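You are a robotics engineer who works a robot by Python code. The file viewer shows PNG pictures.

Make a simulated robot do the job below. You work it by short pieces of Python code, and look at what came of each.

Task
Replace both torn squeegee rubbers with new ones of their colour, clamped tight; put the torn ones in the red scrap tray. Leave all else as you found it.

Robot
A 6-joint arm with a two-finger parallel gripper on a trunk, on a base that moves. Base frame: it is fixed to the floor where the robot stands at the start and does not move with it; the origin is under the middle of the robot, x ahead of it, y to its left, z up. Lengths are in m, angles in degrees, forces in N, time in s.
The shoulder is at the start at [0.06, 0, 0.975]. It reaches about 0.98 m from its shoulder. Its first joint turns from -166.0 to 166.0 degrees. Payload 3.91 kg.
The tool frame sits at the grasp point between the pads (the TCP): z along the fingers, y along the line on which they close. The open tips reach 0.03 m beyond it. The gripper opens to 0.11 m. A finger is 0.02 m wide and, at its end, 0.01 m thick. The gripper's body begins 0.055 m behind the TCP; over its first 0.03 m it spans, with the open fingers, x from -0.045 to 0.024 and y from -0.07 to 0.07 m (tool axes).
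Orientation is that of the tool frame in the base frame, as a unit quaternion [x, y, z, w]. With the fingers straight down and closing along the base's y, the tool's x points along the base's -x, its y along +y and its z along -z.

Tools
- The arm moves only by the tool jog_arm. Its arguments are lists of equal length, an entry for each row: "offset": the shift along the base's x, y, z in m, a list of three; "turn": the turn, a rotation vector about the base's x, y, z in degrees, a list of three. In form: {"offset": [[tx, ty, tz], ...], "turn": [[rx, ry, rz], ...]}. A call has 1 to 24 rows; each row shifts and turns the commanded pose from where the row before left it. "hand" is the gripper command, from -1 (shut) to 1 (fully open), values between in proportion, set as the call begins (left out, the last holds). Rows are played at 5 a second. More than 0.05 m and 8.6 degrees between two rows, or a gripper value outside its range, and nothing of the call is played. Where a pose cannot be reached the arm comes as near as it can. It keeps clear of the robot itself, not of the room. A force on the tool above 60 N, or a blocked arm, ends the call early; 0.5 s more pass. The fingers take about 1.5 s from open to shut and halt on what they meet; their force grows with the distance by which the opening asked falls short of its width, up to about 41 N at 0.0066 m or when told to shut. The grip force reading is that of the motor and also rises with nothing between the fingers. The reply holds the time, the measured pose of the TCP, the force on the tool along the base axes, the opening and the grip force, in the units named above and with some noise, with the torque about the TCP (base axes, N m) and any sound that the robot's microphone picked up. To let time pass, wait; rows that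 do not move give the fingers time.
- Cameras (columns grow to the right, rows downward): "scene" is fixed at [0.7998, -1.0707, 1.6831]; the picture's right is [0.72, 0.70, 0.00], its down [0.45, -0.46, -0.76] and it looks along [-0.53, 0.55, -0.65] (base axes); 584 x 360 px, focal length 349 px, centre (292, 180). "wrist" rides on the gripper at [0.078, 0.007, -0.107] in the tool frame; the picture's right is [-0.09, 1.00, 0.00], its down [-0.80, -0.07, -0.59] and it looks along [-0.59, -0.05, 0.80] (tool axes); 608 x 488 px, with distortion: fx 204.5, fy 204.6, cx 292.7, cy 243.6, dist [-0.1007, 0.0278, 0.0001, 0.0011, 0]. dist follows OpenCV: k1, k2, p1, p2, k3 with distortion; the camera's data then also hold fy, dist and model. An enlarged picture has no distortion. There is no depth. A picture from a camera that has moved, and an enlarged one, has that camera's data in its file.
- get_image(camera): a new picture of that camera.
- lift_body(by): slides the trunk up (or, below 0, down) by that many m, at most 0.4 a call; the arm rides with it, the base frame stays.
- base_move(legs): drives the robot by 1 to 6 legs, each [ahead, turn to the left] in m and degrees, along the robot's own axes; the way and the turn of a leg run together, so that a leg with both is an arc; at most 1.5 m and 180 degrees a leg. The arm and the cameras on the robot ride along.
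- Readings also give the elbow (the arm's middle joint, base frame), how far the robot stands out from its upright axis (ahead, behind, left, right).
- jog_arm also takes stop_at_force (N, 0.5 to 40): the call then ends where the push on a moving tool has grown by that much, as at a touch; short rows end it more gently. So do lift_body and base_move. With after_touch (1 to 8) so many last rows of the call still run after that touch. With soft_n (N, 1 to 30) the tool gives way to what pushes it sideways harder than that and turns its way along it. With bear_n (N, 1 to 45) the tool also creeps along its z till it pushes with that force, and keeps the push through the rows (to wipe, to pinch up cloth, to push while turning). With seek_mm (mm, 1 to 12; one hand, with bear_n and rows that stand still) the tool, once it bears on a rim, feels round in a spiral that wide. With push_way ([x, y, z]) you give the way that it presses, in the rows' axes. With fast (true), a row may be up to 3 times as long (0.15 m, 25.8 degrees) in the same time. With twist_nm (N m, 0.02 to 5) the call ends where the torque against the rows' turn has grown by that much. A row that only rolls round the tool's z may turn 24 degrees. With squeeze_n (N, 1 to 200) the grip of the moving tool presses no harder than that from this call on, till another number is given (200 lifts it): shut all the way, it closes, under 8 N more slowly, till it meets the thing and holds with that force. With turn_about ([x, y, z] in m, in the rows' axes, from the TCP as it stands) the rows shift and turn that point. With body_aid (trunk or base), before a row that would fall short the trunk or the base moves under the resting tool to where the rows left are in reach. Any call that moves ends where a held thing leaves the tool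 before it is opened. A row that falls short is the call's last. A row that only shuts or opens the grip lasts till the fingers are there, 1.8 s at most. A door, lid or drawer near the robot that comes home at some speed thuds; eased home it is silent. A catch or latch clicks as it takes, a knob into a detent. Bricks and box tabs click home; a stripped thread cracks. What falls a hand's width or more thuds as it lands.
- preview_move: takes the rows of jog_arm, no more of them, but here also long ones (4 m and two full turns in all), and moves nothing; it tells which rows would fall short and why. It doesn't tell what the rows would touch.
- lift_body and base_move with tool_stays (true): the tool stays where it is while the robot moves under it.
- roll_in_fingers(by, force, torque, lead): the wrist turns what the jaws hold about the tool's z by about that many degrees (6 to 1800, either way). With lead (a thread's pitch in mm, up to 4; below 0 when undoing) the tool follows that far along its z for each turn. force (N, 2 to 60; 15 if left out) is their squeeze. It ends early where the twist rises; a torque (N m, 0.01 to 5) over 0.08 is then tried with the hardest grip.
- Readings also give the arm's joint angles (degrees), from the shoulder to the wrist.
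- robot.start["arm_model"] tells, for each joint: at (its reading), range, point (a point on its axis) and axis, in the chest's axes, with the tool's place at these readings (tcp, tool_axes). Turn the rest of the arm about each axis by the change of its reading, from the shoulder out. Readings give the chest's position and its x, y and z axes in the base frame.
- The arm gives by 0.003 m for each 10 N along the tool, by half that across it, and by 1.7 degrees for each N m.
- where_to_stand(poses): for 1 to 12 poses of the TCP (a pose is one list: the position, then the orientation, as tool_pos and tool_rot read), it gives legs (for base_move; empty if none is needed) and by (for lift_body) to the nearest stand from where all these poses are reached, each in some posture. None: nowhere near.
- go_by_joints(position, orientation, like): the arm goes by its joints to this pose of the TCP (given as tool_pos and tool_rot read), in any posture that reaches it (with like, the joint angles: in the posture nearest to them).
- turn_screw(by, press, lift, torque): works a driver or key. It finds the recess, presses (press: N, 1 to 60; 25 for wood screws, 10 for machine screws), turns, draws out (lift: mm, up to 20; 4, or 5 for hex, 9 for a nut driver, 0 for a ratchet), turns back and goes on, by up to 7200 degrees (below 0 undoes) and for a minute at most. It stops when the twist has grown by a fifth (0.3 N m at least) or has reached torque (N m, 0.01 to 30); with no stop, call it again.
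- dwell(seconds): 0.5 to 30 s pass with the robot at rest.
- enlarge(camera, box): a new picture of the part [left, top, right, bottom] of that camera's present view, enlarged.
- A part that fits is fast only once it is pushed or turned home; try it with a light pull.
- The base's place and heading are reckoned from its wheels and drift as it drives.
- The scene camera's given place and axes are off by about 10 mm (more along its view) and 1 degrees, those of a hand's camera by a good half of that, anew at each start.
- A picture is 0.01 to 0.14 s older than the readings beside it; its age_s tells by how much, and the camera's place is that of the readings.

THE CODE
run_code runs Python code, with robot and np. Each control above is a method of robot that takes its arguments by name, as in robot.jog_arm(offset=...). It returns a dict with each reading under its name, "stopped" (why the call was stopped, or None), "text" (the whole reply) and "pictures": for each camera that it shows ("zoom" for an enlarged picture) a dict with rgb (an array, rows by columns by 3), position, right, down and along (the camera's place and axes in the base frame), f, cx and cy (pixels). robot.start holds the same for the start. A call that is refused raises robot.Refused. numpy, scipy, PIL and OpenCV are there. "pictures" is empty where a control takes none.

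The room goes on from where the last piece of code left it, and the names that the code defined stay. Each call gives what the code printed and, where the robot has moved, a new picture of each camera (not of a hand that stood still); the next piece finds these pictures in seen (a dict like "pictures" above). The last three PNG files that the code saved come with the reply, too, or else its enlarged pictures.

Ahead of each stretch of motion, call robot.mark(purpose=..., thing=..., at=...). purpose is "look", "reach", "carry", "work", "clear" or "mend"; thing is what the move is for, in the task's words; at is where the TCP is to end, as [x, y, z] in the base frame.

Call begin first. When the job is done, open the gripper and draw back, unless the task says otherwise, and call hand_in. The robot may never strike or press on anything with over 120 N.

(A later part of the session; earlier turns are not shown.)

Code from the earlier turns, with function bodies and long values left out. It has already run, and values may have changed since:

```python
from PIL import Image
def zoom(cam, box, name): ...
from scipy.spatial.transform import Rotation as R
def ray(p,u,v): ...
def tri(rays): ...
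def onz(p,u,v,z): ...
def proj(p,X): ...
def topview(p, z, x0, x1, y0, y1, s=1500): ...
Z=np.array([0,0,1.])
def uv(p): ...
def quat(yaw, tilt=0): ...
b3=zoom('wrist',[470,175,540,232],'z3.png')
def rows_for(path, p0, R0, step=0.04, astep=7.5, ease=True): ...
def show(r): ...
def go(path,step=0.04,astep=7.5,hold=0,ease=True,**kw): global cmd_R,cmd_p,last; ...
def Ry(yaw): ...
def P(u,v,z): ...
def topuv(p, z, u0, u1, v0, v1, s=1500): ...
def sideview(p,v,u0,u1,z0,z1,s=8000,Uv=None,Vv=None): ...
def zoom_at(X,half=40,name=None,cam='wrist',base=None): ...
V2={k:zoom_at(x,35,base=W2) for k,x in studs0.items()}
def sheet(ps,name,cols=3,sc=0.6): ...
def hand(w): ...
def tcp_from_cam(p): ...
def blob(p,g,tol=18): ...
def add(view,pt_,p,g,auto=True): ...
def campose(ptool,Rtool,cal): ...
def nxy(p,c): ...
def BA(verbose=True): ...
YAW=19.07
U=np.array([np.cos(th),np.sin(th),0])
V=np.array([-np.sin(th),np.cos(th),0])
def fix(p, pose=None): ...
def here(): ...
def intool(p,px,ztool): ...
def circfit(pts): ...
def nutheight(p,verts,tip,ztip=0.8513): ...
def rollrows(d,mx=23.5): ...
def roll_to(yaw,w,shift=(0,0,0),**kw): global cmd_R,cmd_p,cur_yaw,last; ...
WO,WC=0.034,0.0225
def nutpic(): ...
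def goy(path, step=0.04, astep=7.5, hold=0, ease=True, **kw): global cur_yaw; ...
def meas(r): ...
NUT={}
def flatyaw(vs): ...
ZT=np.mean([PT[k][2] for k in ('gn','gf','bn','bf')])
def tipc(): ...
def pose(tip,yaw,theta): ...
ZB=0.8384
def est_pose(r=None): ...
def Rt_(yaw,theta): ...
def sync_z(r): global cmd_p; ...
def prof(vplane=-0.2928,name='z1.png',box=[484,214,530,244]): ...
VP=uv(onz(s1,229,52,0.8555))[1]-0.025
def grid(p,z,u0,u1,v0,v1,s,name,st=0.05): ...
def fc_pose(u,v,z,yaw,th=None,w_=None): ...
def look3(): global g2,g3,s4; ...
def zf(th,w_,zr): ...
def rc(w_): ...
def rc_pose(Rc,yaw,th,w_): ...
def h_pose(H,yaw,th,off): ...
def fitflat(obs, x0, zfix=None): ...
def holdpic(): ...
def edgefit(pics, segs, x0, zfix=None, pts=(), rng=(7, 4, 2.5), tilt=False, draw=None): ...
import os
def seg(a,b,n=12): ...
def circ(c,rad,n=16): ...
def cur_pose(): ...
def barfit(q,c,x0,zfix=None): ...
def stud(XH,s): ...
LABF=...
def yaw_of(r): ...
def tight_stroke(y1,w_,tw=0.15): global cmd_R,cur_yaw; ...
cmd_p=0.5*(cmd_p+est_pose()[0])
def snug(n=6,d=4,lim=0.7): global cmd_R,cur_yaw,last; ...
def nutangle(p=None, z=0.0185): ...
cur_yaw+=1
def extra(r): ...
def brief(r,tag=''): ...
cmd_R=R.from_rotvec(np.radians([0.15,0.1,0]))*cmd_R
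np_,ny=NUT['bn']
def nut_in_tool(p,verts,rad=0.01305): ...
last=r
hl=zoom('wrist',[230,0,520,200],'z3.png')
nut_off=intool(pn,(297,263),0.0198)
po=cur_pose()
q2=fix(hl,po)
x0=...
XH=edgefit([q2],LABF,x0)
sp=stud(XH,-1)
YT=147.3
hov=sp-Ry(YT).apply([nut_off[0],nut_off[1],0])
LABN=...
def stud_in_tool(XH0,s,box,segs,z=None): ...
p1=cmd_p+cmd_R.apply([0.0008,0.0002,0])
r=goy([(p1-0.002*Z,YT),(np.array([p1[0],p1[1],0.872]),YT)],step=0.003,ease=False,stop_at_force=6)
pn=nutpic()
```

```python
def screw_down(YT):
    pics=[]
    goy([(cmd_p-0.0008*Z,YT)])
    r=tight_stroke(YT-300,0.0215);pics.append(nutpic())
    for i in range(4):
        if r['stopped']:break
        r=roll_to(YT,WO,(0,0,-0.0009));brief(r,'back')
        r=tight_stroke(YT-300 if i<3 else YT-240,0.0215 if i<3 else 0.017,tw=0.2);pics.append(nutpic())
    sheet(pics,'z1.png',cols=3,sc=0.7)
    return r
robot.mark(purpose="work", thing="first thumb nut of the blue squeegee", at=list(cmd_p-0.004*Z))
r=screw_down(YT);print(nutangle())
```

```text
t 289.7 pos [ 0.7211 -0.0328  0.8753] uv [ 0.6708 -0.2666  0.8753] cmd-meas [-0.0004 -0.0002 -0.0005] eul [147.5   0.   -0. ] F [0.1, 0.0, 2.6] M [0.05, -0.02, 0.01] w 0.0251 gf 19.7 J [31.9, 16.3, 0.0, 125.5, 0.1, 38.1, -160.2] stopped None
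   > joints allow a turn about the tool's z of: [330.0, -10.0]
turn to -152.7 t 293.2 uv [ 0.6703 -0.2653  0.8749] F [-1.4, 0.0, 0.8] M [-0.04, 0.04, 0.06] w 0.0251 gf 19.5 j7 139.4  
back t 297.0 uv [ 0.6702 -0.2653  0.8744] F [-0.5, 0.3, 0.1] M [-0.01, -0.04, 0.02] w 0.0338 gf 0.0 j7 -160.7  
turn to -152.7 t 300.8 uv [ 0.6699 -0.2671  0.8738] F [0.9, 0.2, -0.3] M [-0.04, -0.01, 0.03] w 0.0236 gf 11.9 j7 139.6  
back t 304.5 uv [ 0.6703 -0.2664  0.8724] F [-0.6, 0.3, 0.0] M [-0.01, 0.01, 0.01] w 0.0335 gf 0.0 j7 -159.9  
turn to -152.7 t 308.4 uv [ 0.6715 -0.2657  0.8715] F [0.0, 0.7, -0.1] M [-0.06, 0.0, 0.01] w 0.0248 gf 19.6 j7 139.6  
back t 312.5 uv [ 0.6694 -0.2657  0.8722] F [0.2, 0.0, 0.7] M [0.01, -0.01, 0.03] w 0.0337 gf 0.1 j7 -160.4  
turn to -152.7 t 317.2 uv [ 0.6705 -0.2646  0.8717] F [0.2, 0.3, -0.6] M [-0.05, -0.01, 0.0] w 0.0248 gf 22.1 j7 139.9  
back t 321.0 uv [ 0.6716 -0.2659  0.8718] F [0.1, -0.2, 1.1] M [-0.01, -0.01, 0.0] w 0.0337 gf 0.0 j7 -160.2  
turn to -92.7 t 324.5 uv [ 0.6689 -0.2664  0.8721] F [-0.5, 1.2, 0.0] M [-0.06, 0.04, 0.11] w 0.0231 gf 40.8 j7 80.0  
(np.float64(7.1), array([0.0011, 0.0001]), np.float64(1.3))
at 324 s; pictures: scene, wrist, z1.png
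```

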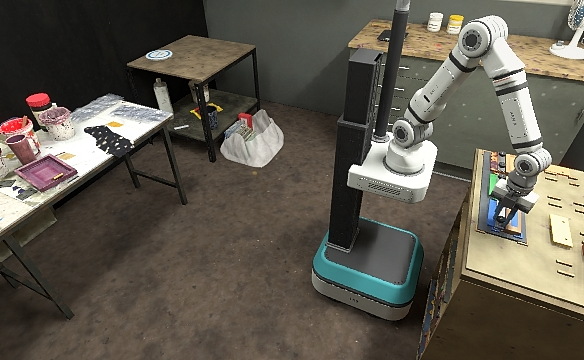

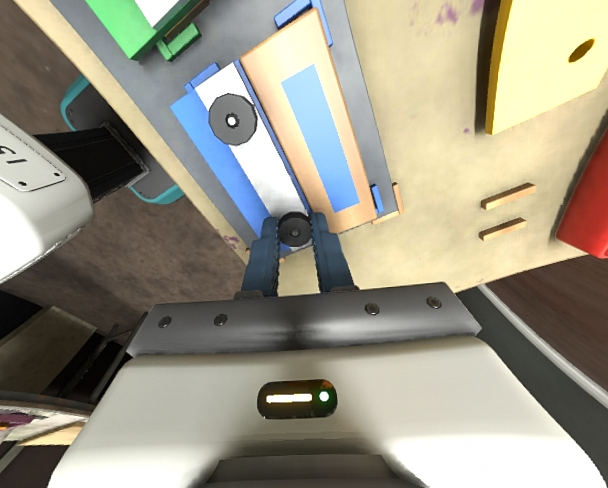

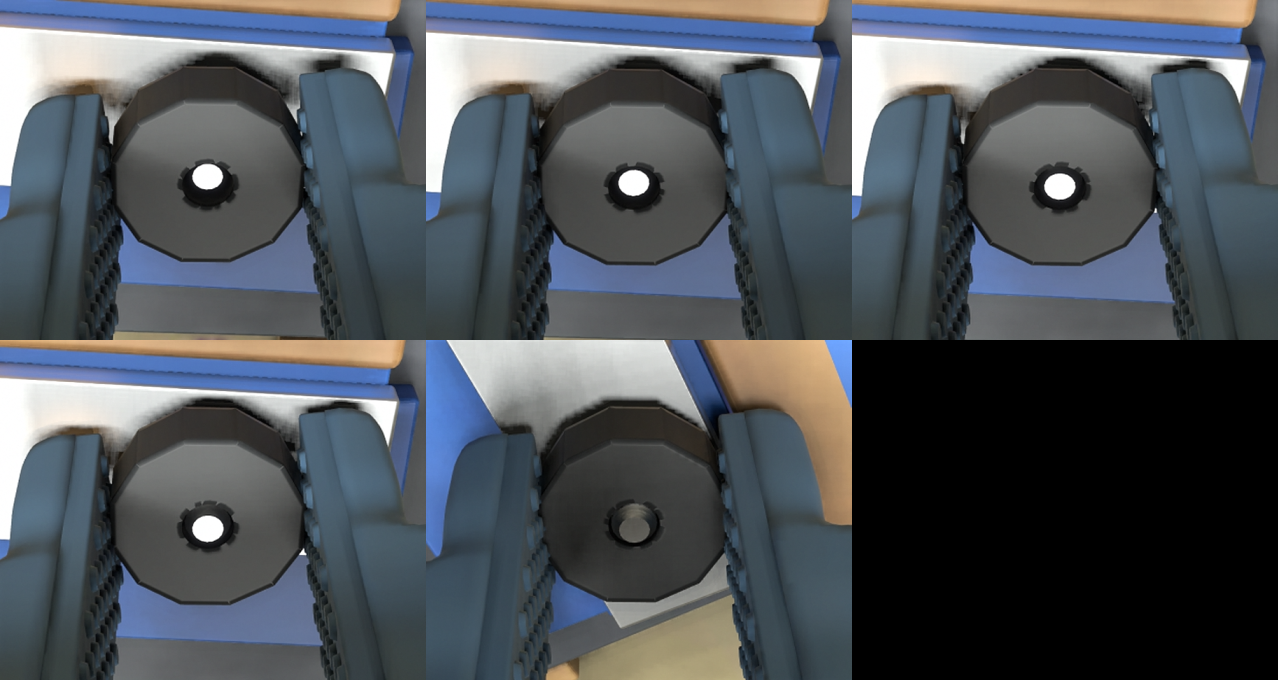

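```python
def snug(n=6,d=4,lim=0.7):
    global cur_yaw,cmd_R,last
    for i in range(n):
        r=robot.jog_arm(offset=[[0,0,0]],turn=[[0,0,-d]],hand=-1);cur_yaw-=d;cmd_R=Ry(cur_yaw);last=r
        print(round(cur_yaw,1),round(yaw_of(r),1),'M',r['moment'],'F',r['contact_force'],'w',r['grip_width'],r['gripper_force'],extra(r),nutangle()[0])
        if r['moment'][2]>lim:break
    return r
r=snug(7,10,0.45)
Image.fromarray(nutpic()['rgb']).save('z1.png')
```

```text
-102.7 -102.2 M [-0.03, -0.01, 0.12] F [-0.5, 0.6, -1.0] w 0.0231 40.3 [] 7.2
-112.7 -112.2 M [0.03, -0.01, 0.14] F [-0.3, -2.3, 0.5] w 0.0231 40.1 [] 7.1
-122.7 -121.9 M [-0.07, 0.02, 0.27] F [-0.5, -0.3, 0.2] w 0.0231 40.2 [] 7.1
-132.7 -131.6 M [-0.02, -0.01, 0.4] F [-1.0, -0.1, 0.9] w 0.0231 40.0 [] 7.0
-142.7 -141.6 M [0.01, 0.01, 0.5] F [-0.7, -1.2, -0.1] w 0.0231 40.5 [] 6.3
at 327 s; pictures: scene, wrist, z1.png
```

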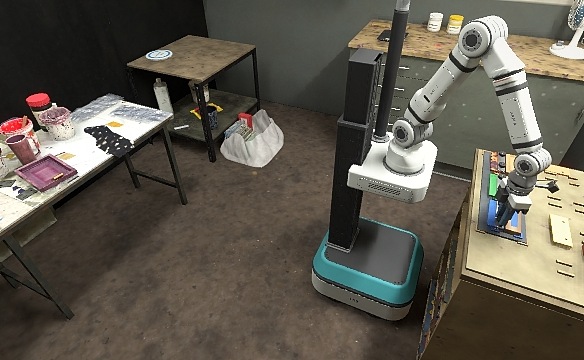

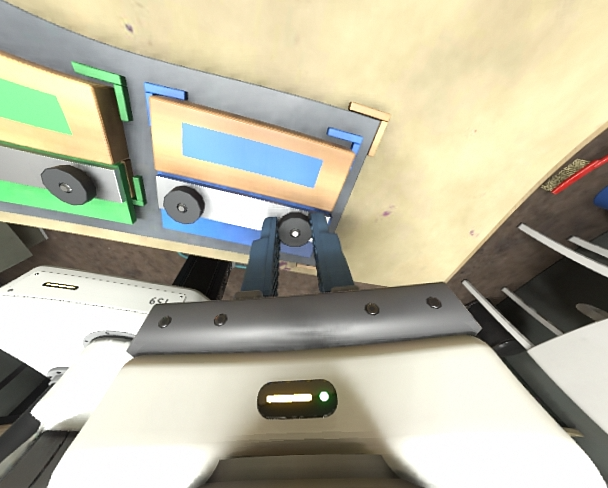

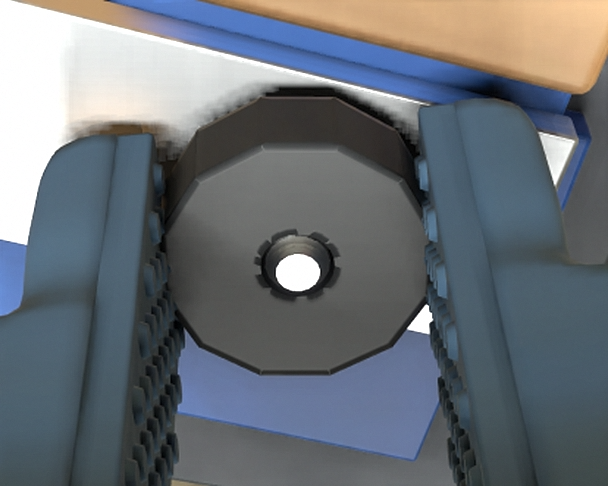

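```python
BN_FINAL=nutpic()
robot.mark(purpose="clear", thing="first thumb nut of the blue squeegee", at=list(cmd_p+0.03*Z))
r=robot.jog_arm(offset=[[0,0,0]],turn=[[0,0,1]],hand=hand(0.036));cur_yaw+=1;cmd_R=Ry(cur_yaw);last=r;brief(r)
q=fix(b3);print(flatyaw([onz(q,*v,0.8522) for v in [(411,184),(463,189),(478,215),(452,261),(396,306),(336,328),(297,320),(289,292),(305,252),(352,208)]]))
hov=P(0.6712,0.050,0.890)
robot.mark(purpose="reach", thing="first thumb nut of the orange squeegee", at=list(hov-0.018*Z))
r=goy([(cmd_p+0.024*Z,cur_yaw),(cmd_p+0.036*Z+0.03*V,cur_yaw+3),(hov+0.016*Z-0.025*V,-115),(hov+0.008*Z,-112),(hov,-112)],step=0.035)
pn=zoom('wrist',[250,180,340,252],'z1.png')
```

```text
t 328.3 uv [ 0.6709 -0.2659  0.8715] F [-0.9, 0.6, -0.8] M [-0.02, 0.01, 0.0] w 0.0361 gf 0.1 j7 129.0  
(np.float64(29.063421221370593), array([0.6173, 0.2645]), np.float64(0.01287775032680046))
t 331.2 pos [0.6191 0.2672 0.8899] uv [0.6724 0.0503 0.8899] cmd-meas [-0.0011 -0.0006  0.0001] eul [-111.6    0.3    0.1] F [-0.3, 0.5, -0.2] M [-0.02, 0.0, 0.0] w 0.0361 gf 0.1 J [-16.2, 9.6, 0.0, 132.3, 0.1, 38.4, 146.9] stopped None
   > joints allow a turn about the tool's z of: [20.0, -320.0]
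at 331 s; pictures: scene, wrist, z1.png
```

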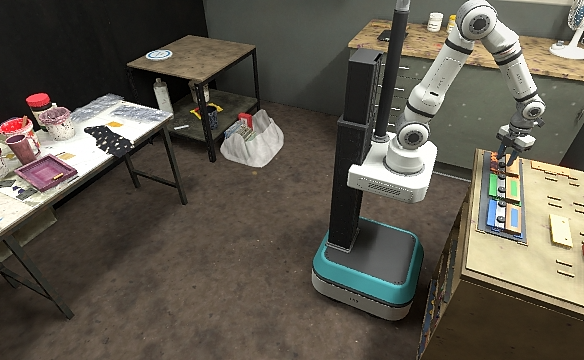

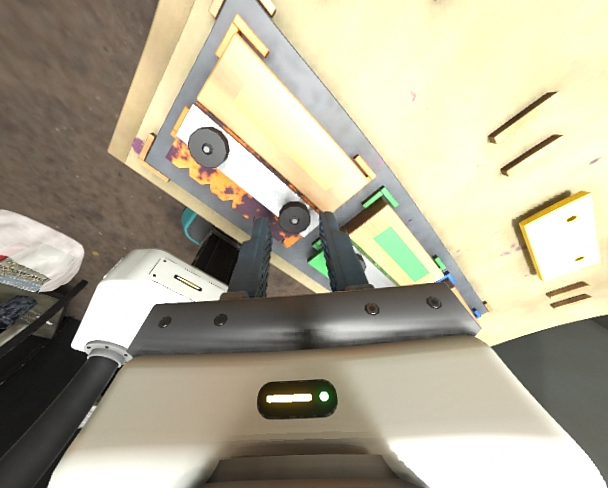

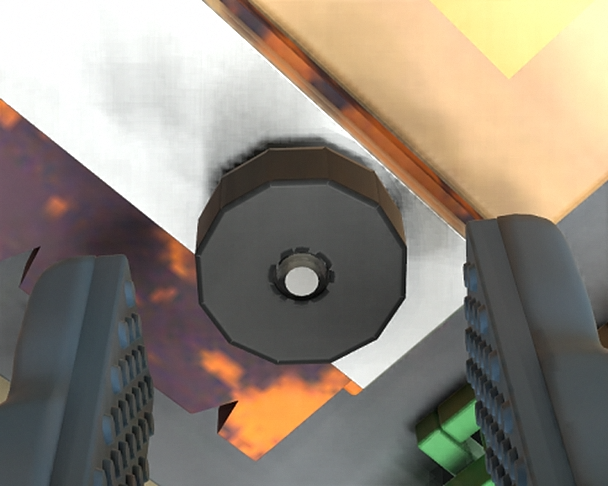

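```python
pe,Rm=est_pose();zt=(pe[2]*2+cmd_p[2])/3-ZT
e=intool(pn,blob(pn,(301,281))[0],zt);print(e)
tgt=cmd_p+cmd_R.apply([e[0],e[1],0]);tgt[2]=cmd_p[2]-(zt-0.0182)
r=goy([(tgt,-112)],step=0.01)
ON0=nutpic()
robot.mark(purpose="work", thing="first thumb nut of the orange squeegee", at=list(tgt))
r=robot.jog_arm(offset=[[0,0,0]],turn=[[0,0,0]],hand=-1);last=r;brief(r);print(nutangle())
r=snug(7,-5,9)
sheet([ON0,nutpic()],'z1.png',cols=2,sc=0.9)
```

```text
[0.0004 0.     0.0364]
t 332.5 pos [0.618 0.269 0.872] uv [0.672  0.0523 0.872 ] cmd-meas [ 0.0002 -0.0021 -0.0002] eul [-111.6    0.4    0.2] F [0.7, -0.3, 0.0] M [-0.01, -0.03, 0.04] w 0.0361 gf 0.1 J [-16.3, 11.8, 0.0, 133.2, 0.3, 35.3, 147.0] stopped None
   > joints allow a turn about the tool's z of: [20.0, -320.0]
 t 333.2 uv [0.672  0.0524 0.8718] F [0.1, -1.2, 0.8] M [0.02, -0.04, 0.01] w 0.0246 gf 41.1 j7 147.0  
(np.float64(4.5), array([0.0004, 0.0001]), np.float64(2.4))
-107 -107.2 M [-0.06, -0.04, -0.1] F [-0.5, 0.2, -0.6] w 0.0246 40.9 [] 4.5
-102 -101.9 M [0.0, 0.01, -0.03] F [-0.2, 0.9, 0.5] w 0.0246 41.2 [] 4.5
-97 -96.6 M [0.05, 0.05, -0.04] F [0.7, 0.3, 0.1] w 0.0246 41.2 [] 4.5
-92 -91.8 M [0.01, 0.0, -0.02] F [0.3, -0.1, 2.9] w 0.0246 40.7 [] 4.5
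-87 -86.8 M [-0.01, 0.02, -0.04] F [-0.6, 1.0, 0.0] w 0.0246 41.0 [] 4.4
-82 -81.6 M [0.02, -0.02, -0.02] F [0.1, -0.3, 0.0] w 0.0246 40.9 [] 4.5
-77 -76.9 M [-0.01, 0.02, -0.02] F [-1.3, -0.1, 0.2] w 0.0246 41.0 [] 4.5
at 338 s; pictures: scene, wrist, z1.png
```

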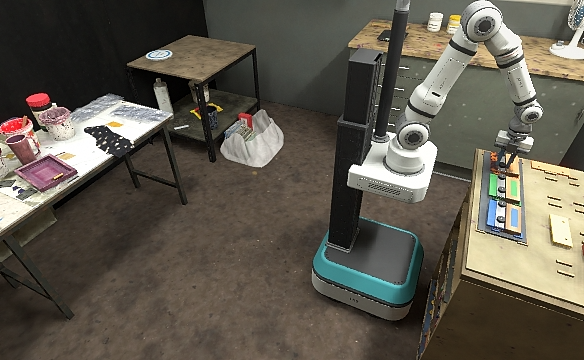

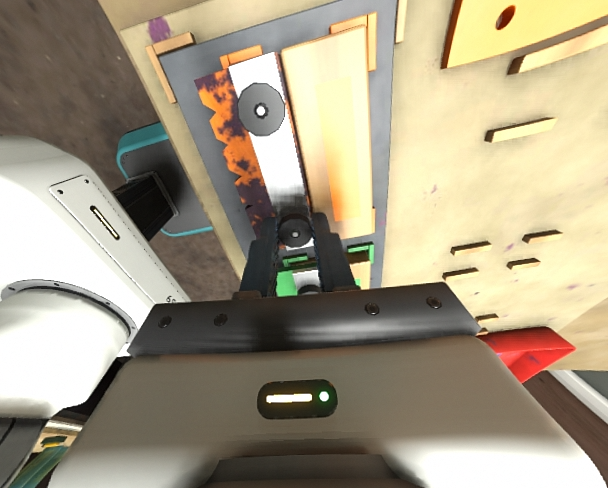

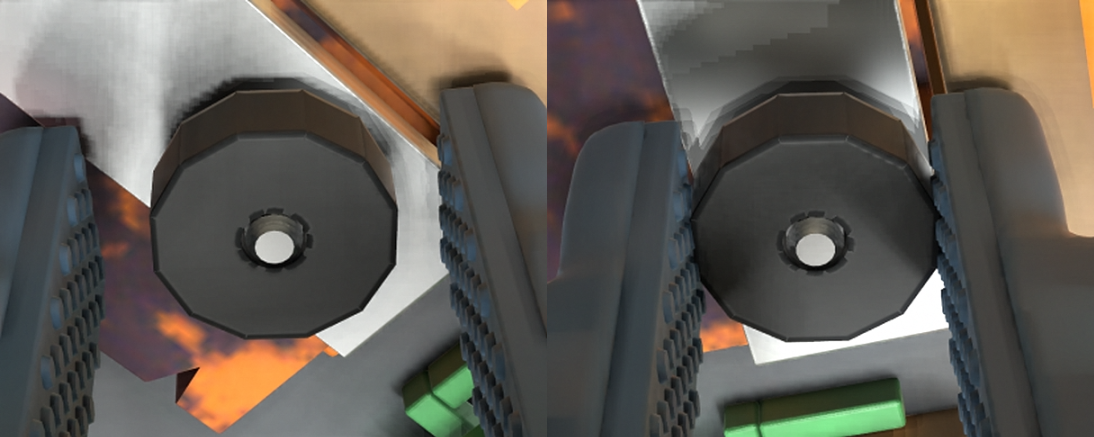

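```python
def undo_rest(y0,y1,n):
    pics=[]
    for i in range(n):
        r=roll_to(y0,WO,(0,0,0.00083));brief(r,'back')
        r=roll_to(y1,0.0215);brief(r,'turn')
    pics.append(nutpic())
    r=go([(cmd_p+0.003*Z,cmd_R)],hold=3)
    pics.append(nutpic());sheet(pics,'z1.png',cols=2,sc=0.9)
t=rollrows(188-cur_yaw);r=robot.jog_arm(offset=[[0,0,0]]*len(t),turn=t);cur_yaw=188;cmd_R=Ry(188);last=r;brief(r,'turn')
undo_rest(-112,188,4)
```

```text
turn t 340.8 uv [0.6707 0.0503 0.8739] F [1.4, 1.1, 3.7] M [0.0, 0.04, -0.03] w 0.0246 gf 40.7 j7 -153.4  
back t 344.5 uv [0.6713 0.0507 0.8712] F [0.0, 0.6, 0.2] M [-0.01, -0.01, -0.03] w 0.0335 gf 0.0 j7 147.9  
turn t 348.2 uv [0.6704 0.0506 0.8736] F [-0.3, -1.2, 0.0] M [0.0, 0.02, -0.04] w 0.0236 gf 14.2 j7 -152.9  
back t 352.0 uv [0.6695 0.0498 0.8723] F [-0.2, 1.1, 0.1] M [-0.03, 0.0, 0.0] w 0.0334 gf 0.1 j7 146.9  
turn t 355.8 uv [0.6713 0.0516 0.8743] F [0.4, 0.8, 3.1] M [0.01, 0.01, 0.0] w 0.0246 gf 19.8 j7 -153.4  
back t 359.6 uv [0.6704 0.0513 0.875 ] F [0.0, 0.9, -0.1] M [0.03, -0.01, -0.03] w 0.0338 gf 0.0 j7 147.2  
turn t 363.4 uv [0.6713 0.0485 0.8747] F [0.8, -1.3, 3.7] M [0.0, 0.02, -0.04] w 0.0249 gf 19.7 j7 -153.1  
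back t 367.5 uv [0.6723 0.0501 0.8747] F [0.2, -0.3, -0.2] M [-0.04, 0.01, 0.01] w 0.0339 gf 0.1 j7 147.0  
turn t 371.5 uv [0.6722 0.0505 0.8751] F [-0.4, -0.8, 1.1] M [-0.01, 0.02, -0.03] w 0.0236 gf 15.3 j7 -152.6  
t 372.4 pos [0.6195 0.2667 0.8785] uv [0.6726 0.0497 0.8785] cmd-meas [-0.0013  0.0002 -0.0004] eul [-171.9    0.     0.1] F [-0.1, -0.2, 0.0] M [0.03, -0.02, 0.01] w 0.0236 gf 14.6 J [-16.3, 10.9, 0.0, 133.0, 0.1, 36.0, -152.6] stopped None
   > mean force: [0.05, 0.13, -0.08]
   > joints allow a turn about the tool's z of: [320.0, -20.0]
at 372 s; pictures: scene, wrist, z1.png
```

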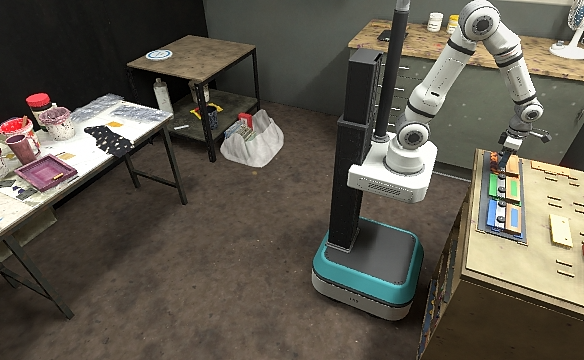

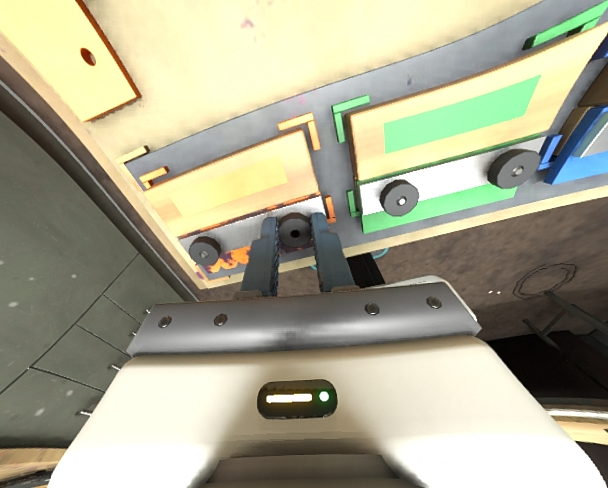

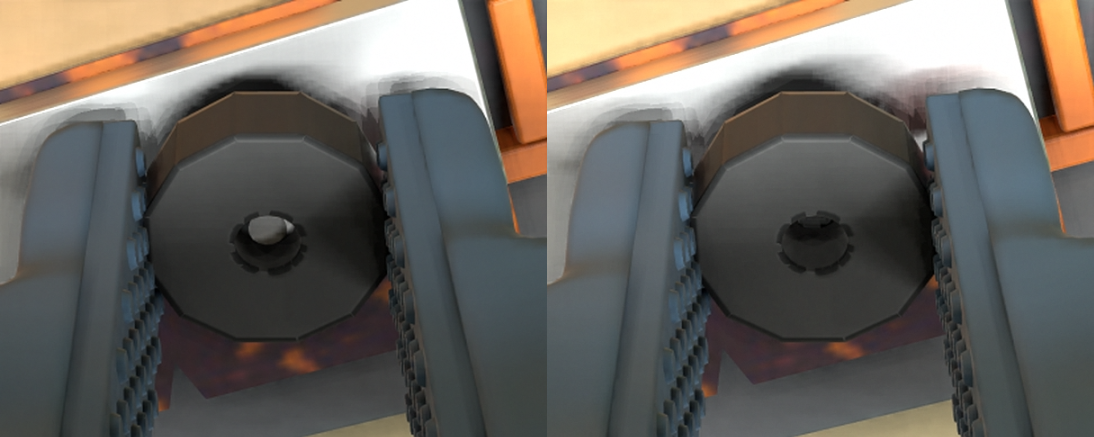

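```python
def park_nut(name,spot,yaw,thing):
    robot.mark(purpose="carry", thing=thing, at=list(spot-0.005*Z))
    y0=cur_yaw;d=spot-cmd_p;d[2]=0;d/=np.linalg.norm(d)
    r=goy([(cmd_p+0.02*Z,y0),(cmd_p+0.03*Z+0.025*d,y0+(yaw-y0)*0.25),(spot+0.05*Z-0.015*d,y0+(yaw-y0)*0.9),(spot+0.02*Z,yaw),(spot,yaw)],step=0.022,astep=15,fast=True,hold=1)
    tgt=spot.copy();tgt[2]=0.839
    r=goy([(tgt,yaw)],step=0.003,ease=False,stop_at_force=2.5);sync_z(r);print(uv(cmd_p))
    NUT[name]=(cmd_p.copy(),yaw)
    return r
r=park_nut('on',P(0.787,0.0,0.849),38,"first thumb nut of the orange squeegee")
q=fix(V2['of']);print(flatyaw([onz(q,*v,0.8522) for v in [((993-730)/.6,(305-292)/.6),((960-730)/.6,(380-292)/.6),((897-730)/.6,(456-292)/.6),((831-730)/.6,(498-292)/.6),((788-730)/.6,(493-292)/.6),((783-730)/.6,(445-292)/.6),((814-730)/.6,(369-292)/.6)]]))
```

```text
t 375.9 pos [0.7438 0.2584 0.8495] uv [0.7874 0.0012 0.8495] cmd-meas [ 0.     -0.0013 -0.0005] eul [38.5 -0.   0.3] F [-0.5, 0.1, -0.6] M [0.02, -0.01, 0.03] w 0.0236 gf 14.8 J [-6.3, 25.2, 0.0, 116.4, 0.2, 38.1, -13.1] stopped None
   > joints allow a turn about the tool's z of: [180.0, -160.0]
t 377.3 pos [0.7451 0.2583 0.8437] uv [0.7886 0.0007 0.8437] cmd-meas [-0.0013 -0.0012 -0.0047] eul [38.5 -0.   0.3] F [0.7, 0.8, 0.9] M [-0.02, -0.04, 0.03] w 0.0236 gf 14.3 J [-6.2, 25.9, 0.0, 116.4, 0.2, 37.5, -13.3] stopped stopped in row 4: the force on the tool changed by as much as was asked; the commanded pose now lies on the row's line, as far along as the tool got
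   > joints allow a turn about the tool's z of: [180.0, -160.0]
   > stopped in row 4: the force on the tool changed by as much as was asked; the commanded pose now lies on the row's line, as far along as the tool got
[0.787 0.    0.844]
(np.float64(2.1331854163087005), array([0.5921, 0.342 ]), np.float64(0.012717028084199665))
at 377 s; pictures: scene, wrist
```

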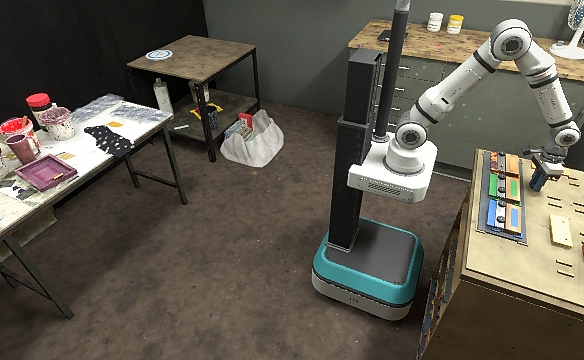

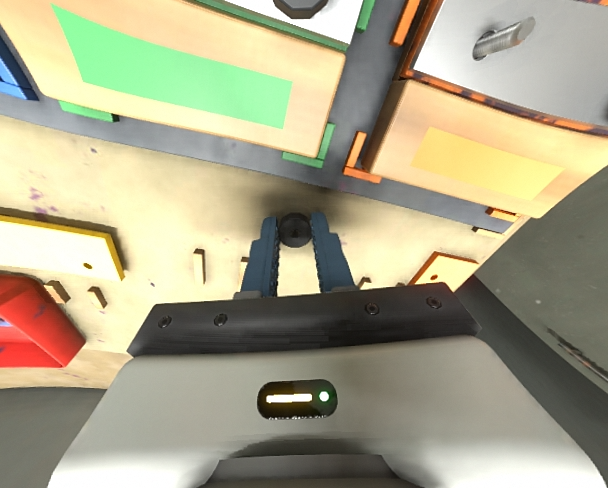

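```python
cur_yaw=38.45;cmd_R=R.from_rotvec(np.radians([0.2,0.1,0]))*Ry(cur_yaw)
robot.mark(purpose="clear", thing="first thumb nut of the orange squeegee", at=list(cmd_p+0.03*Z))
r=robot.jog_arm(offset=[[0,0,0]],turn=[[0,0,0]],hand=hand(0.037))
hov=P(0.6712,0.130,0.889);y0=-110.4
robot.mark(purpose="reach", thing="second thumb nut of the orange squeegee", at=list(hov-0.018*Z))
r=goy([(cmd_p+0.025*Z,cur_yaw),(cmd_p+0.054*Z-0.015*U+0.018*V,cur_yaw-25),(hov+0.012*Z+0.006*U-0.006*V,y0+12),(hov,y0)],step=0.027,astep=18,fast=True,hold=1)
pn=zoom('wrist',[250,180,340,252],'z1.png')
```

```text
t 381.0 pos [0.5913 0.3417 0.887 ] uv [0.6705 0.1298 0.887 ] cmd-meas [0.0006 0.0005 0.002 ] eul [-110.8    0.2    0.1] F [0.3, -0.8, 0.3] M [0.02, 0.0, -0.02] w 0.0368 gf 0.1 J [-27.6, 13.2, 0.0, 127.7, 0.2, 39.2, 157.5] stopped None
   > joints allow a turn about the tool's z of: [10.0, -330.0]
at 381 s; pictures: scene, wrist, z1.png
```

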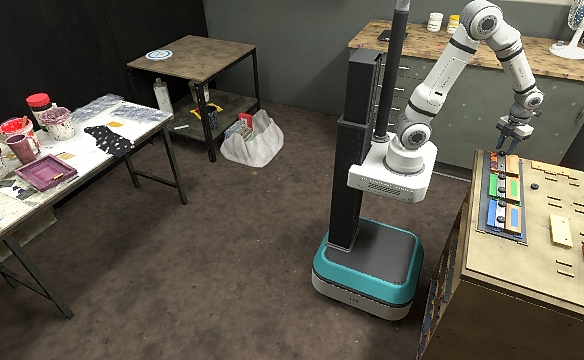

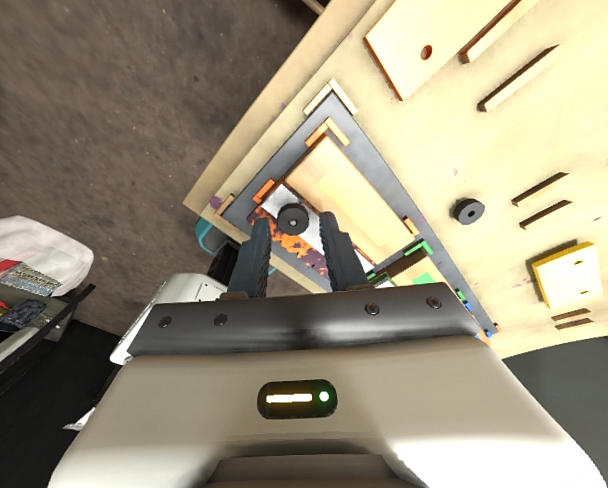

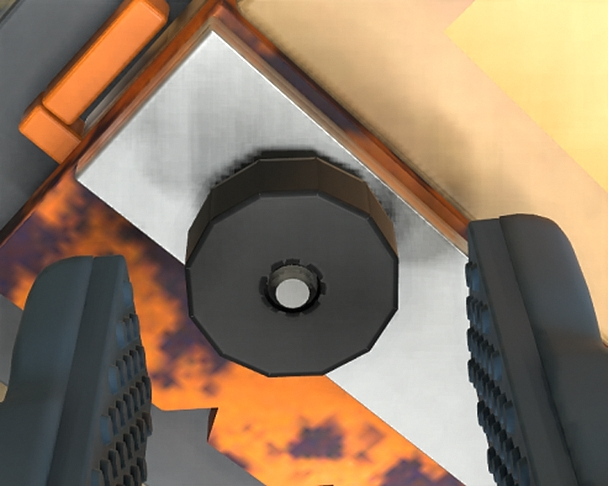

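```python
pe,Rm=est_pose();zt=(pe[2]*2+cmd_p[2])/3-ZT
e=intool(pn,blob(pn,(293,293))[0],zt);print(e)
tgt=cmd_p+cmd_R.apply([e[0],e[1],0]);tgt[2]=cmd_p[2]-(zt-0.0182)
r=goy([(tgt,y0)],step=0.01)
robot.mark(purpose="work", thing="second thumb nut of the orange squeegee", at=list(tgt))
r=robot.jog_arm(offset=[[0,0,0]],turn=[[0,0,0]],hand=-1);last=r;brief(r);print(nutangle())
r=snug(3,-2.5,9)
t=rollrows(y0+300-cur_yaw);r=robot.jog_arm(offset=[[0,0,0]]*len(t),turn=t);cur_yaw=y0+300;cmd_R=Ry(cur_yaw);last=r;brief(r,'turn')
undo_rest(y0,y0+300,4)
```

```text
[-0.0002 -0.0012  0.0349]
t 382.0 pos [0.5898 0.3423 0.8706] uv [0.6693 0.1308 0.8706] cmd-meas [0.0009 0.0001 0.0017] eul [-110.7    0.2    0.1] F [0.5, -0.1, -0.2] M [0.0, -0.01, -0.01] w 0.0368 gf 0.1 J [-27.7, 15.0, 0.0, 128.6, 0.3, 36.5, 157.5] stopped None
   > joints allow a turn about the tool's z of: [10.0, -330.0]
 t 382.5 uv [0.6695 0.1307 0.8704] F [-0.2, 0.0, -0.1] M [0.01, 0.03, -0.03] w 0.0247 gf 40.9 j7 157.5  
(np.float64(4.2), array([0.0003, 0.0001]), np.float64(1.4))
-107.9 -108.4 M [0.01, -0.02, -0.15] F [-0.4, -0.3, 1.1] w 0.0247 41.2 [] 4.2
-105.4 -106.0 M [-0.01, 0.02, -0.13] F [0.7, -1.3, -0.1] w 0.0247 41.4 [] 4.1
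-102.9 -103.2 M [-0.02, -0.02, -0.11] F [1.6, -2.4, -0.6] w 0.0247 41.3 [] 4.2
turn t 387.4 uv [0.6703 0.1309 0.8719] F [-0.6, -0.6, 0.3] M [0.0, -0.02, -0.01] w 0.0247 gf 41.3 j7 -143.1  
back t 391.2 uv [0.67   0.1309 0.8723] F [-0.5, 0.7, 0.0] M [-0.02, -0.03, -0.03] w 0.0338 gf 0.1 j7 157.3  
turn t 395.0 uv [0.669  0.13   0.8731] F [0.4, 0.0, 3.0] M [0.04, 0.0, -0.03] w 0.0238 gf 14.4 j7 -143.0  
back t 398.9 uv [0.6699 0.132  0.8733] F [0.2, -0.7, 0.2] M [0.0, -0.01, 0.01] w 0.0336 gf 0.0 j7 157.1  
turn t 403.0 uv [0.6695 0.1304 0.8739] F [1.1, 2.8, 3.3] M [-0.03, 0.03, -0.02] w 0.0246 gf 19.9 j7 -143.0  
back t 407.0 uv [0.67   0.1297 0.8737] F [-0.6, 0.0, 1.0] M [-0.01, 0.0, 0.0] w 0.0335 gf 0.0 j7 157.1  
turn t 410.7 uv [0.6701 0.1296 0.8756] F [0.6, -0.8, 3.8] M [0.02, 0.01, -0.06] w 0.0252 gf 19.9 j7 -142.8  
back t 414.8 uv [0.6704 0.1296 0.8752] F [-1.1, -1.1, -0.2] M [0.04, 0.0, 0.01] w 0.034 gf 0.2 j7 157.1  
turn t 418.5 uv [0.6693 0.1307 0.8751] F [-0.1, -0.6, 0.6] M [0.01, -0.02, 0.0] w 0.0237 gf 10.7 j7 -142.6  
t 419.4 pos [0.5899 0.3419 0.8774] uv [0.6692 0.1304 0.8774] cmd-meas [0.0008 0.0005 0.0012] eul [-170.7    0.1    0.1] F [-0.2, -0.2, 0.1] M [-0.02, -0.02, 0.01] w 0.0237 gf 10.1 J [-27.7, 14.4, 0.0, 128.3, 0.2, 37.3, -142.5] stopped None
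   > mean force: [-0.06, -0.07, -0.18]
   > joints allow a turn about the tool's z of: [310.0, -30.0]
at 419 s; pictures: scene, wrist, z1.png
```

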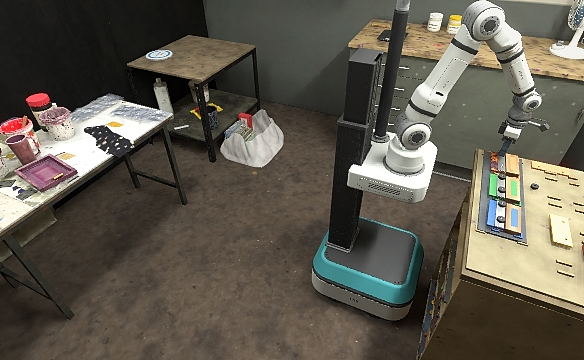

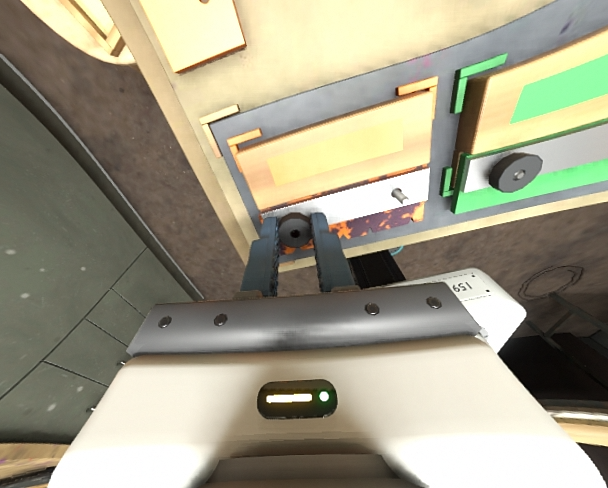

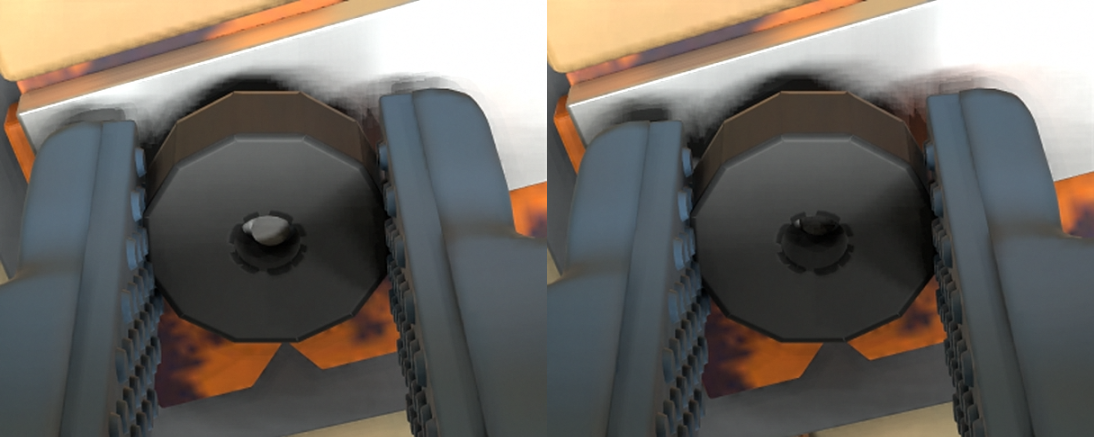

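```python
cur_yaw-=0.3;cmd_R=Ry(cur_yaw);cmd_p=cmd_p-0.001*Z
hl=zoom('wrist',[200,70,460,270],'z2.png');po=cur_pose();q2=fix(hl,po)
r=park_nut('of',P(0.787,0.058,0.849),99.6,"second thumb nut of the orange squeegee")
hl2=zoom('wrist',[330,0,560,290],'z3.png');po2=cur_pose()
```

```text
t 422.0 pos [0.7254 0.3107 0.8488] uv [0.7871 0.0566 0.8488] cmd-meas [-0.0005  0.0012  0.0002] eul [99.5 -0.2  0. ] F [0.4, -0.2, -0.6] M [-0.01, 0.02, 0.0] w 0.0237 gf 11.9 J [-13.1, 26.3, 0.0, 114.6, -0.1, 38.9, -67.0] stopped None
   > joints allow a turn about the tool's z of: [240.0, -100.0]
t 423.3 pos [0.7244 0.3113 0.8429] uv [0.7864 0.0575 0.8429] cmd-meas [ 0.0005  0.0006 -0.0039] eul [99.7 -0.2  0.1] F [0.2, 0.1, 0.2] M [-0.02, -0.03, 0.0] w 0.0237 gf 11.2 J [-13.3, 26.8, 0.0, 114.8, -0.1, 38.1, -66.9] stopped stopped in row 4: the force on the tool changed by as much as was asked; the commanded pose now lies on the row's line, as far along as the tool got
   > joints allow a turn about the tool's z of: [240.0, -100.0]
   > stopped in row 4: the force on the tool changed by as much as was asked; the commanded pose now lies on the row's line, as far along as the tool got
[0.787 0.058 0.843]
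at 423 s; pictures: scene, wrist, z2.png, z3.png
```

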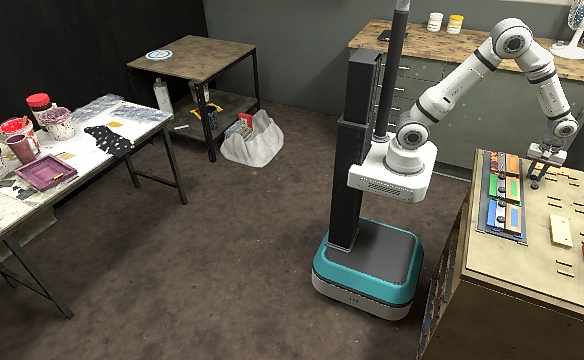

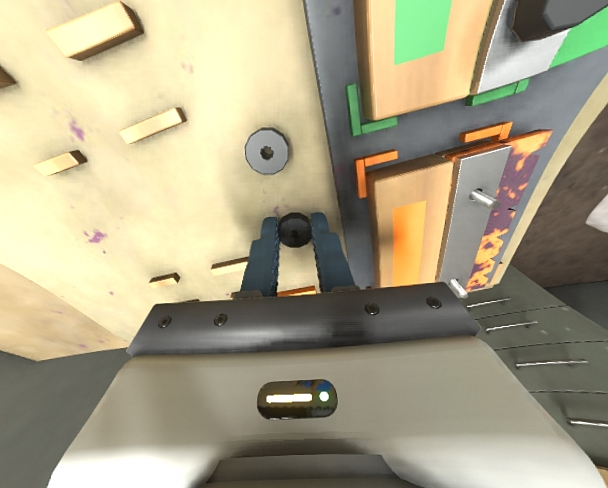

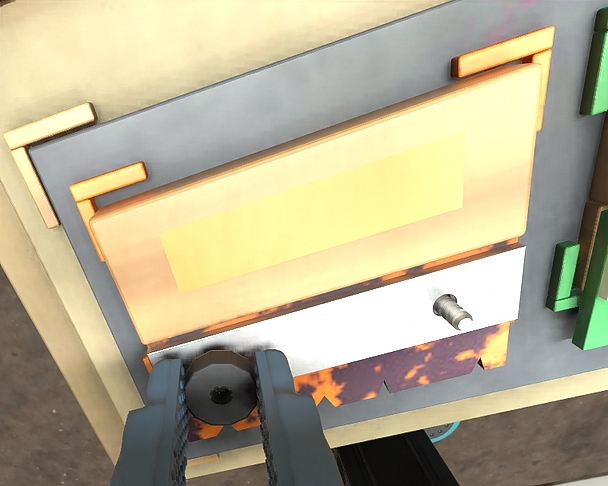

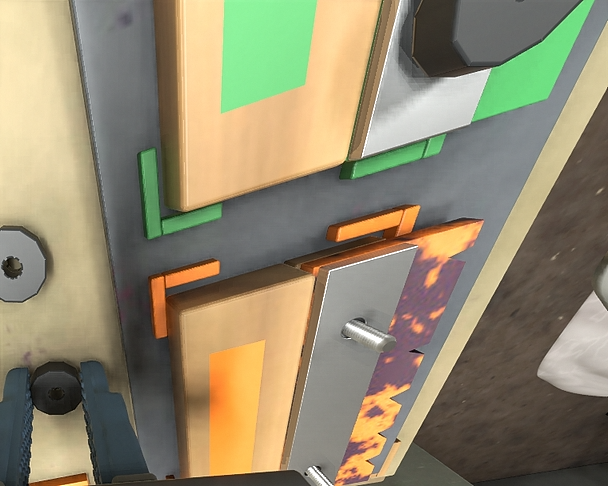

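```python
x0=fitflat([(q2,(463,207),(0.0312,-0.045,0)),(q2,(463,132),(0.0511,-0.045,0)),(q2,(180,294),(0.0312,0.045,0)),(q2,(160,235),(0.0511,0.045,0))],[*P(0.671,0.09,ZB),YAW])
XO=edgefit([q2],LABF,x0)
YO=XO[3]+90
robot.mark(purpose="clear", thing="second thumb nut of the orange squeegee", at=list(cmd_p+0.04*Z))
r=robot.jog_arm(offset=[[0,0,0]],turn=[[0,0,0]],hand=hand(0.034))
hov=np.array([XO[0],XO[1],0.848])
robot.mark(purpose="reach", thing="clamp bar of the orange squeegee", at=list(pose(hov-0.012*Z,YO,10)[0]))
r=go([(cmd_p+0.03*Z,cmd_R),pose(P(0.76,0.075,0.868),102,2),pose(hov+0.017*Z+0.01*U,YO,10),pose(hov,YO,10)],step=0.025,hold=1)
cur_yaw=YO
h2=holdpic();Image.fromarray(h2['rgb']).save('z1.png')
```

```text
fit uv [0.6711 0.0899 0.8389] yaw-YAW 1.79 rms px 0.6
uv [0.6714 0.0901 0.8395] yaw-YAW 1.54 tilt [] n 53 med px 0.13
t 426.1 pos [0.6012 0.3009 0.878 ] uv [0.6665 0.088  0.878 ] cmd-meas [-0.0009  0.0018 -0.0005] eul [110.9 -10.    3.6] F [0.0, -0.1, -0.6] M [0.01, 0.0, -0.01] w 0.0334 gf 0.0 J [-24.7, 8.4, 0.0, 137.5, -10.2, 24.8, -57.7] stopped None
   > joints allow a turn about the tool's z of: [230.0, -110.0]
at 426 s; pictures: scene, wrist, z1.png
```

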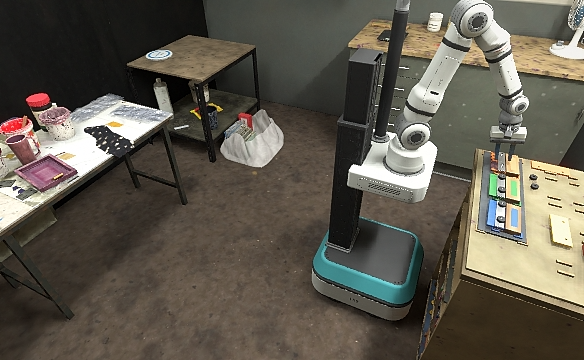

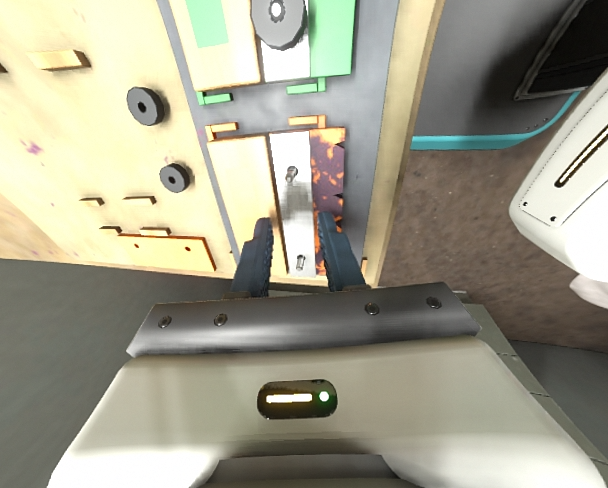

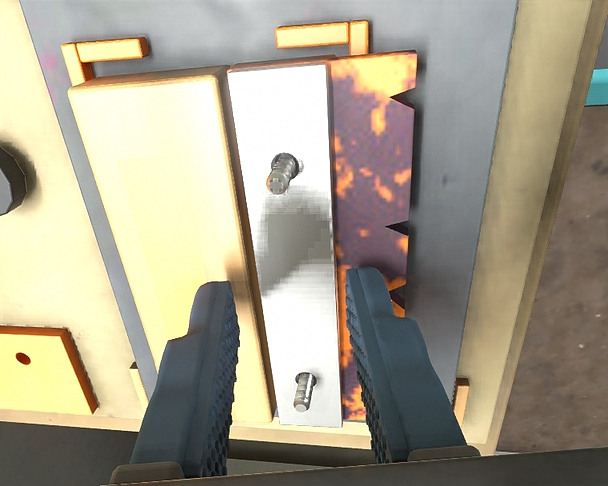

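```python
po=cur_pose();q2=fix(h2,po);print(uv(po[0]),uv(cmd_p))
xb=barfit(q2,[(228,72),(328,66),(280,425),(341,427)],[*P(0.671,0.09,ZB),YAW+1.5])
xb=barfit(q2,[(228,72),(328,66),(280,425),(341,427)],[*P(0.671,0.09,ZB),YAW+1.5],zfix=ZB)
YO=xb[3]+90-0.3
c=np.array([xb[0],xb[1],0.8405])
r=go([pose(c,YO,9.6)],step=0.006)
robot.mark(purpose="work", thing="clamp bar of the orange squeegee", at=list(pose(c-0.006*Z,YO,10)[0]))
r=go([pose(c-0.008*Z,YO,9.6)],step=0.0015,ease=False,stop_at_force=6)
sync_z(r);print(uv(tipc()))
r=go([(cmd_p-0.002*Z,cmd_R)],hold=2)
VPO=VP+0.3165
def profo(name='z1.png'):
    s=zoom('scene',[484,158,524,186],'tmp.png');os.remove('tmp.png')
    Image.fromarray(sideview(s,VPO,0.645,0.775,0.80,0.875)).save(name);return s
def look3o():
    profo();zoom('scene',[486,146,522,176],'z2.png');zoom('wrist',[230,175,360,279],'z3.png')
look3o()
```

```text
[0.6662 0.09   0.8778] [0.6662 0.09   0.8775]
fit uv [0.6712 0.0913 0.8376] yaw-YAW 1.1 rms px 0.8
fit uv [0.6711 0.0911 0.8384] yaw-YAW 1.07 rms px 0.98
t 426.9 pos [0.6003 0.3039 0.8703] uv [0.6666 0.0911 0.8703] cmd-meas [-0.0005 -0.0002 -0.0002] eul [110.4  -9.5   3. ] F [-0.7, -0.4, 0.0] M [-0.01, -0.01, -0.01] w 0.0334 gf 0.2 J [-24.9, 9.8, 0.0, 137.3, -10.7, 24.3, -56.5] stopped None
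   > joints allow a turn about the tool's z of: [230.0, -110.0]
t 428.9 pos [0.5991 0.3032 0.8657] uv [0.6653 0.0908 0.8657] cmd-meas [ 0.0007  0.0005 -0.0036] eul [110.3  -9.3   3.2] F [0.8, 0.1, 1.5] M [-0.01, 0.01, 0.04] w 0.0334 gf 0.0 J [-24.9, 10.4, 0.0, 137.6, -10.9, 23.5, -56.1] stopped stopped in row 6: the force on the tool changed by as much as was asked; the commanded pose now lies on the row's line, as far along as the tool got
   > joints allow a turn about the tool's z of: [230.0, -110.0]
   > stopped in row 6: the force on the tool changed by as much as was asked; the commanded pose now lies on the row's line, as far along as the tool got
[0.6711 0.0911 0.8361]
t 429.5 pos [0.5988 0.3031 0.8652] uv [0.665  0.0908 0.8652] cmd-meas [ 0.001   0.0006 -0.0015] eul [110.4  -9.3   3.2] F [1.1, 0.2, 4.8] M [-0.02, 0.12, -0.05] w 0.0334 gf 0.1 J [-24.9, 10.5, 0.0, 137.6, -10.8, 23.4, -56.3] stopped None
   > mean force: [0.01, -0.49, 5.74]
   > joints allow a turn about the tool's z of: [230.0, -110.0]
at 430 s; pictures: scene, wrist, z1.png, z2.png, z3.png
```

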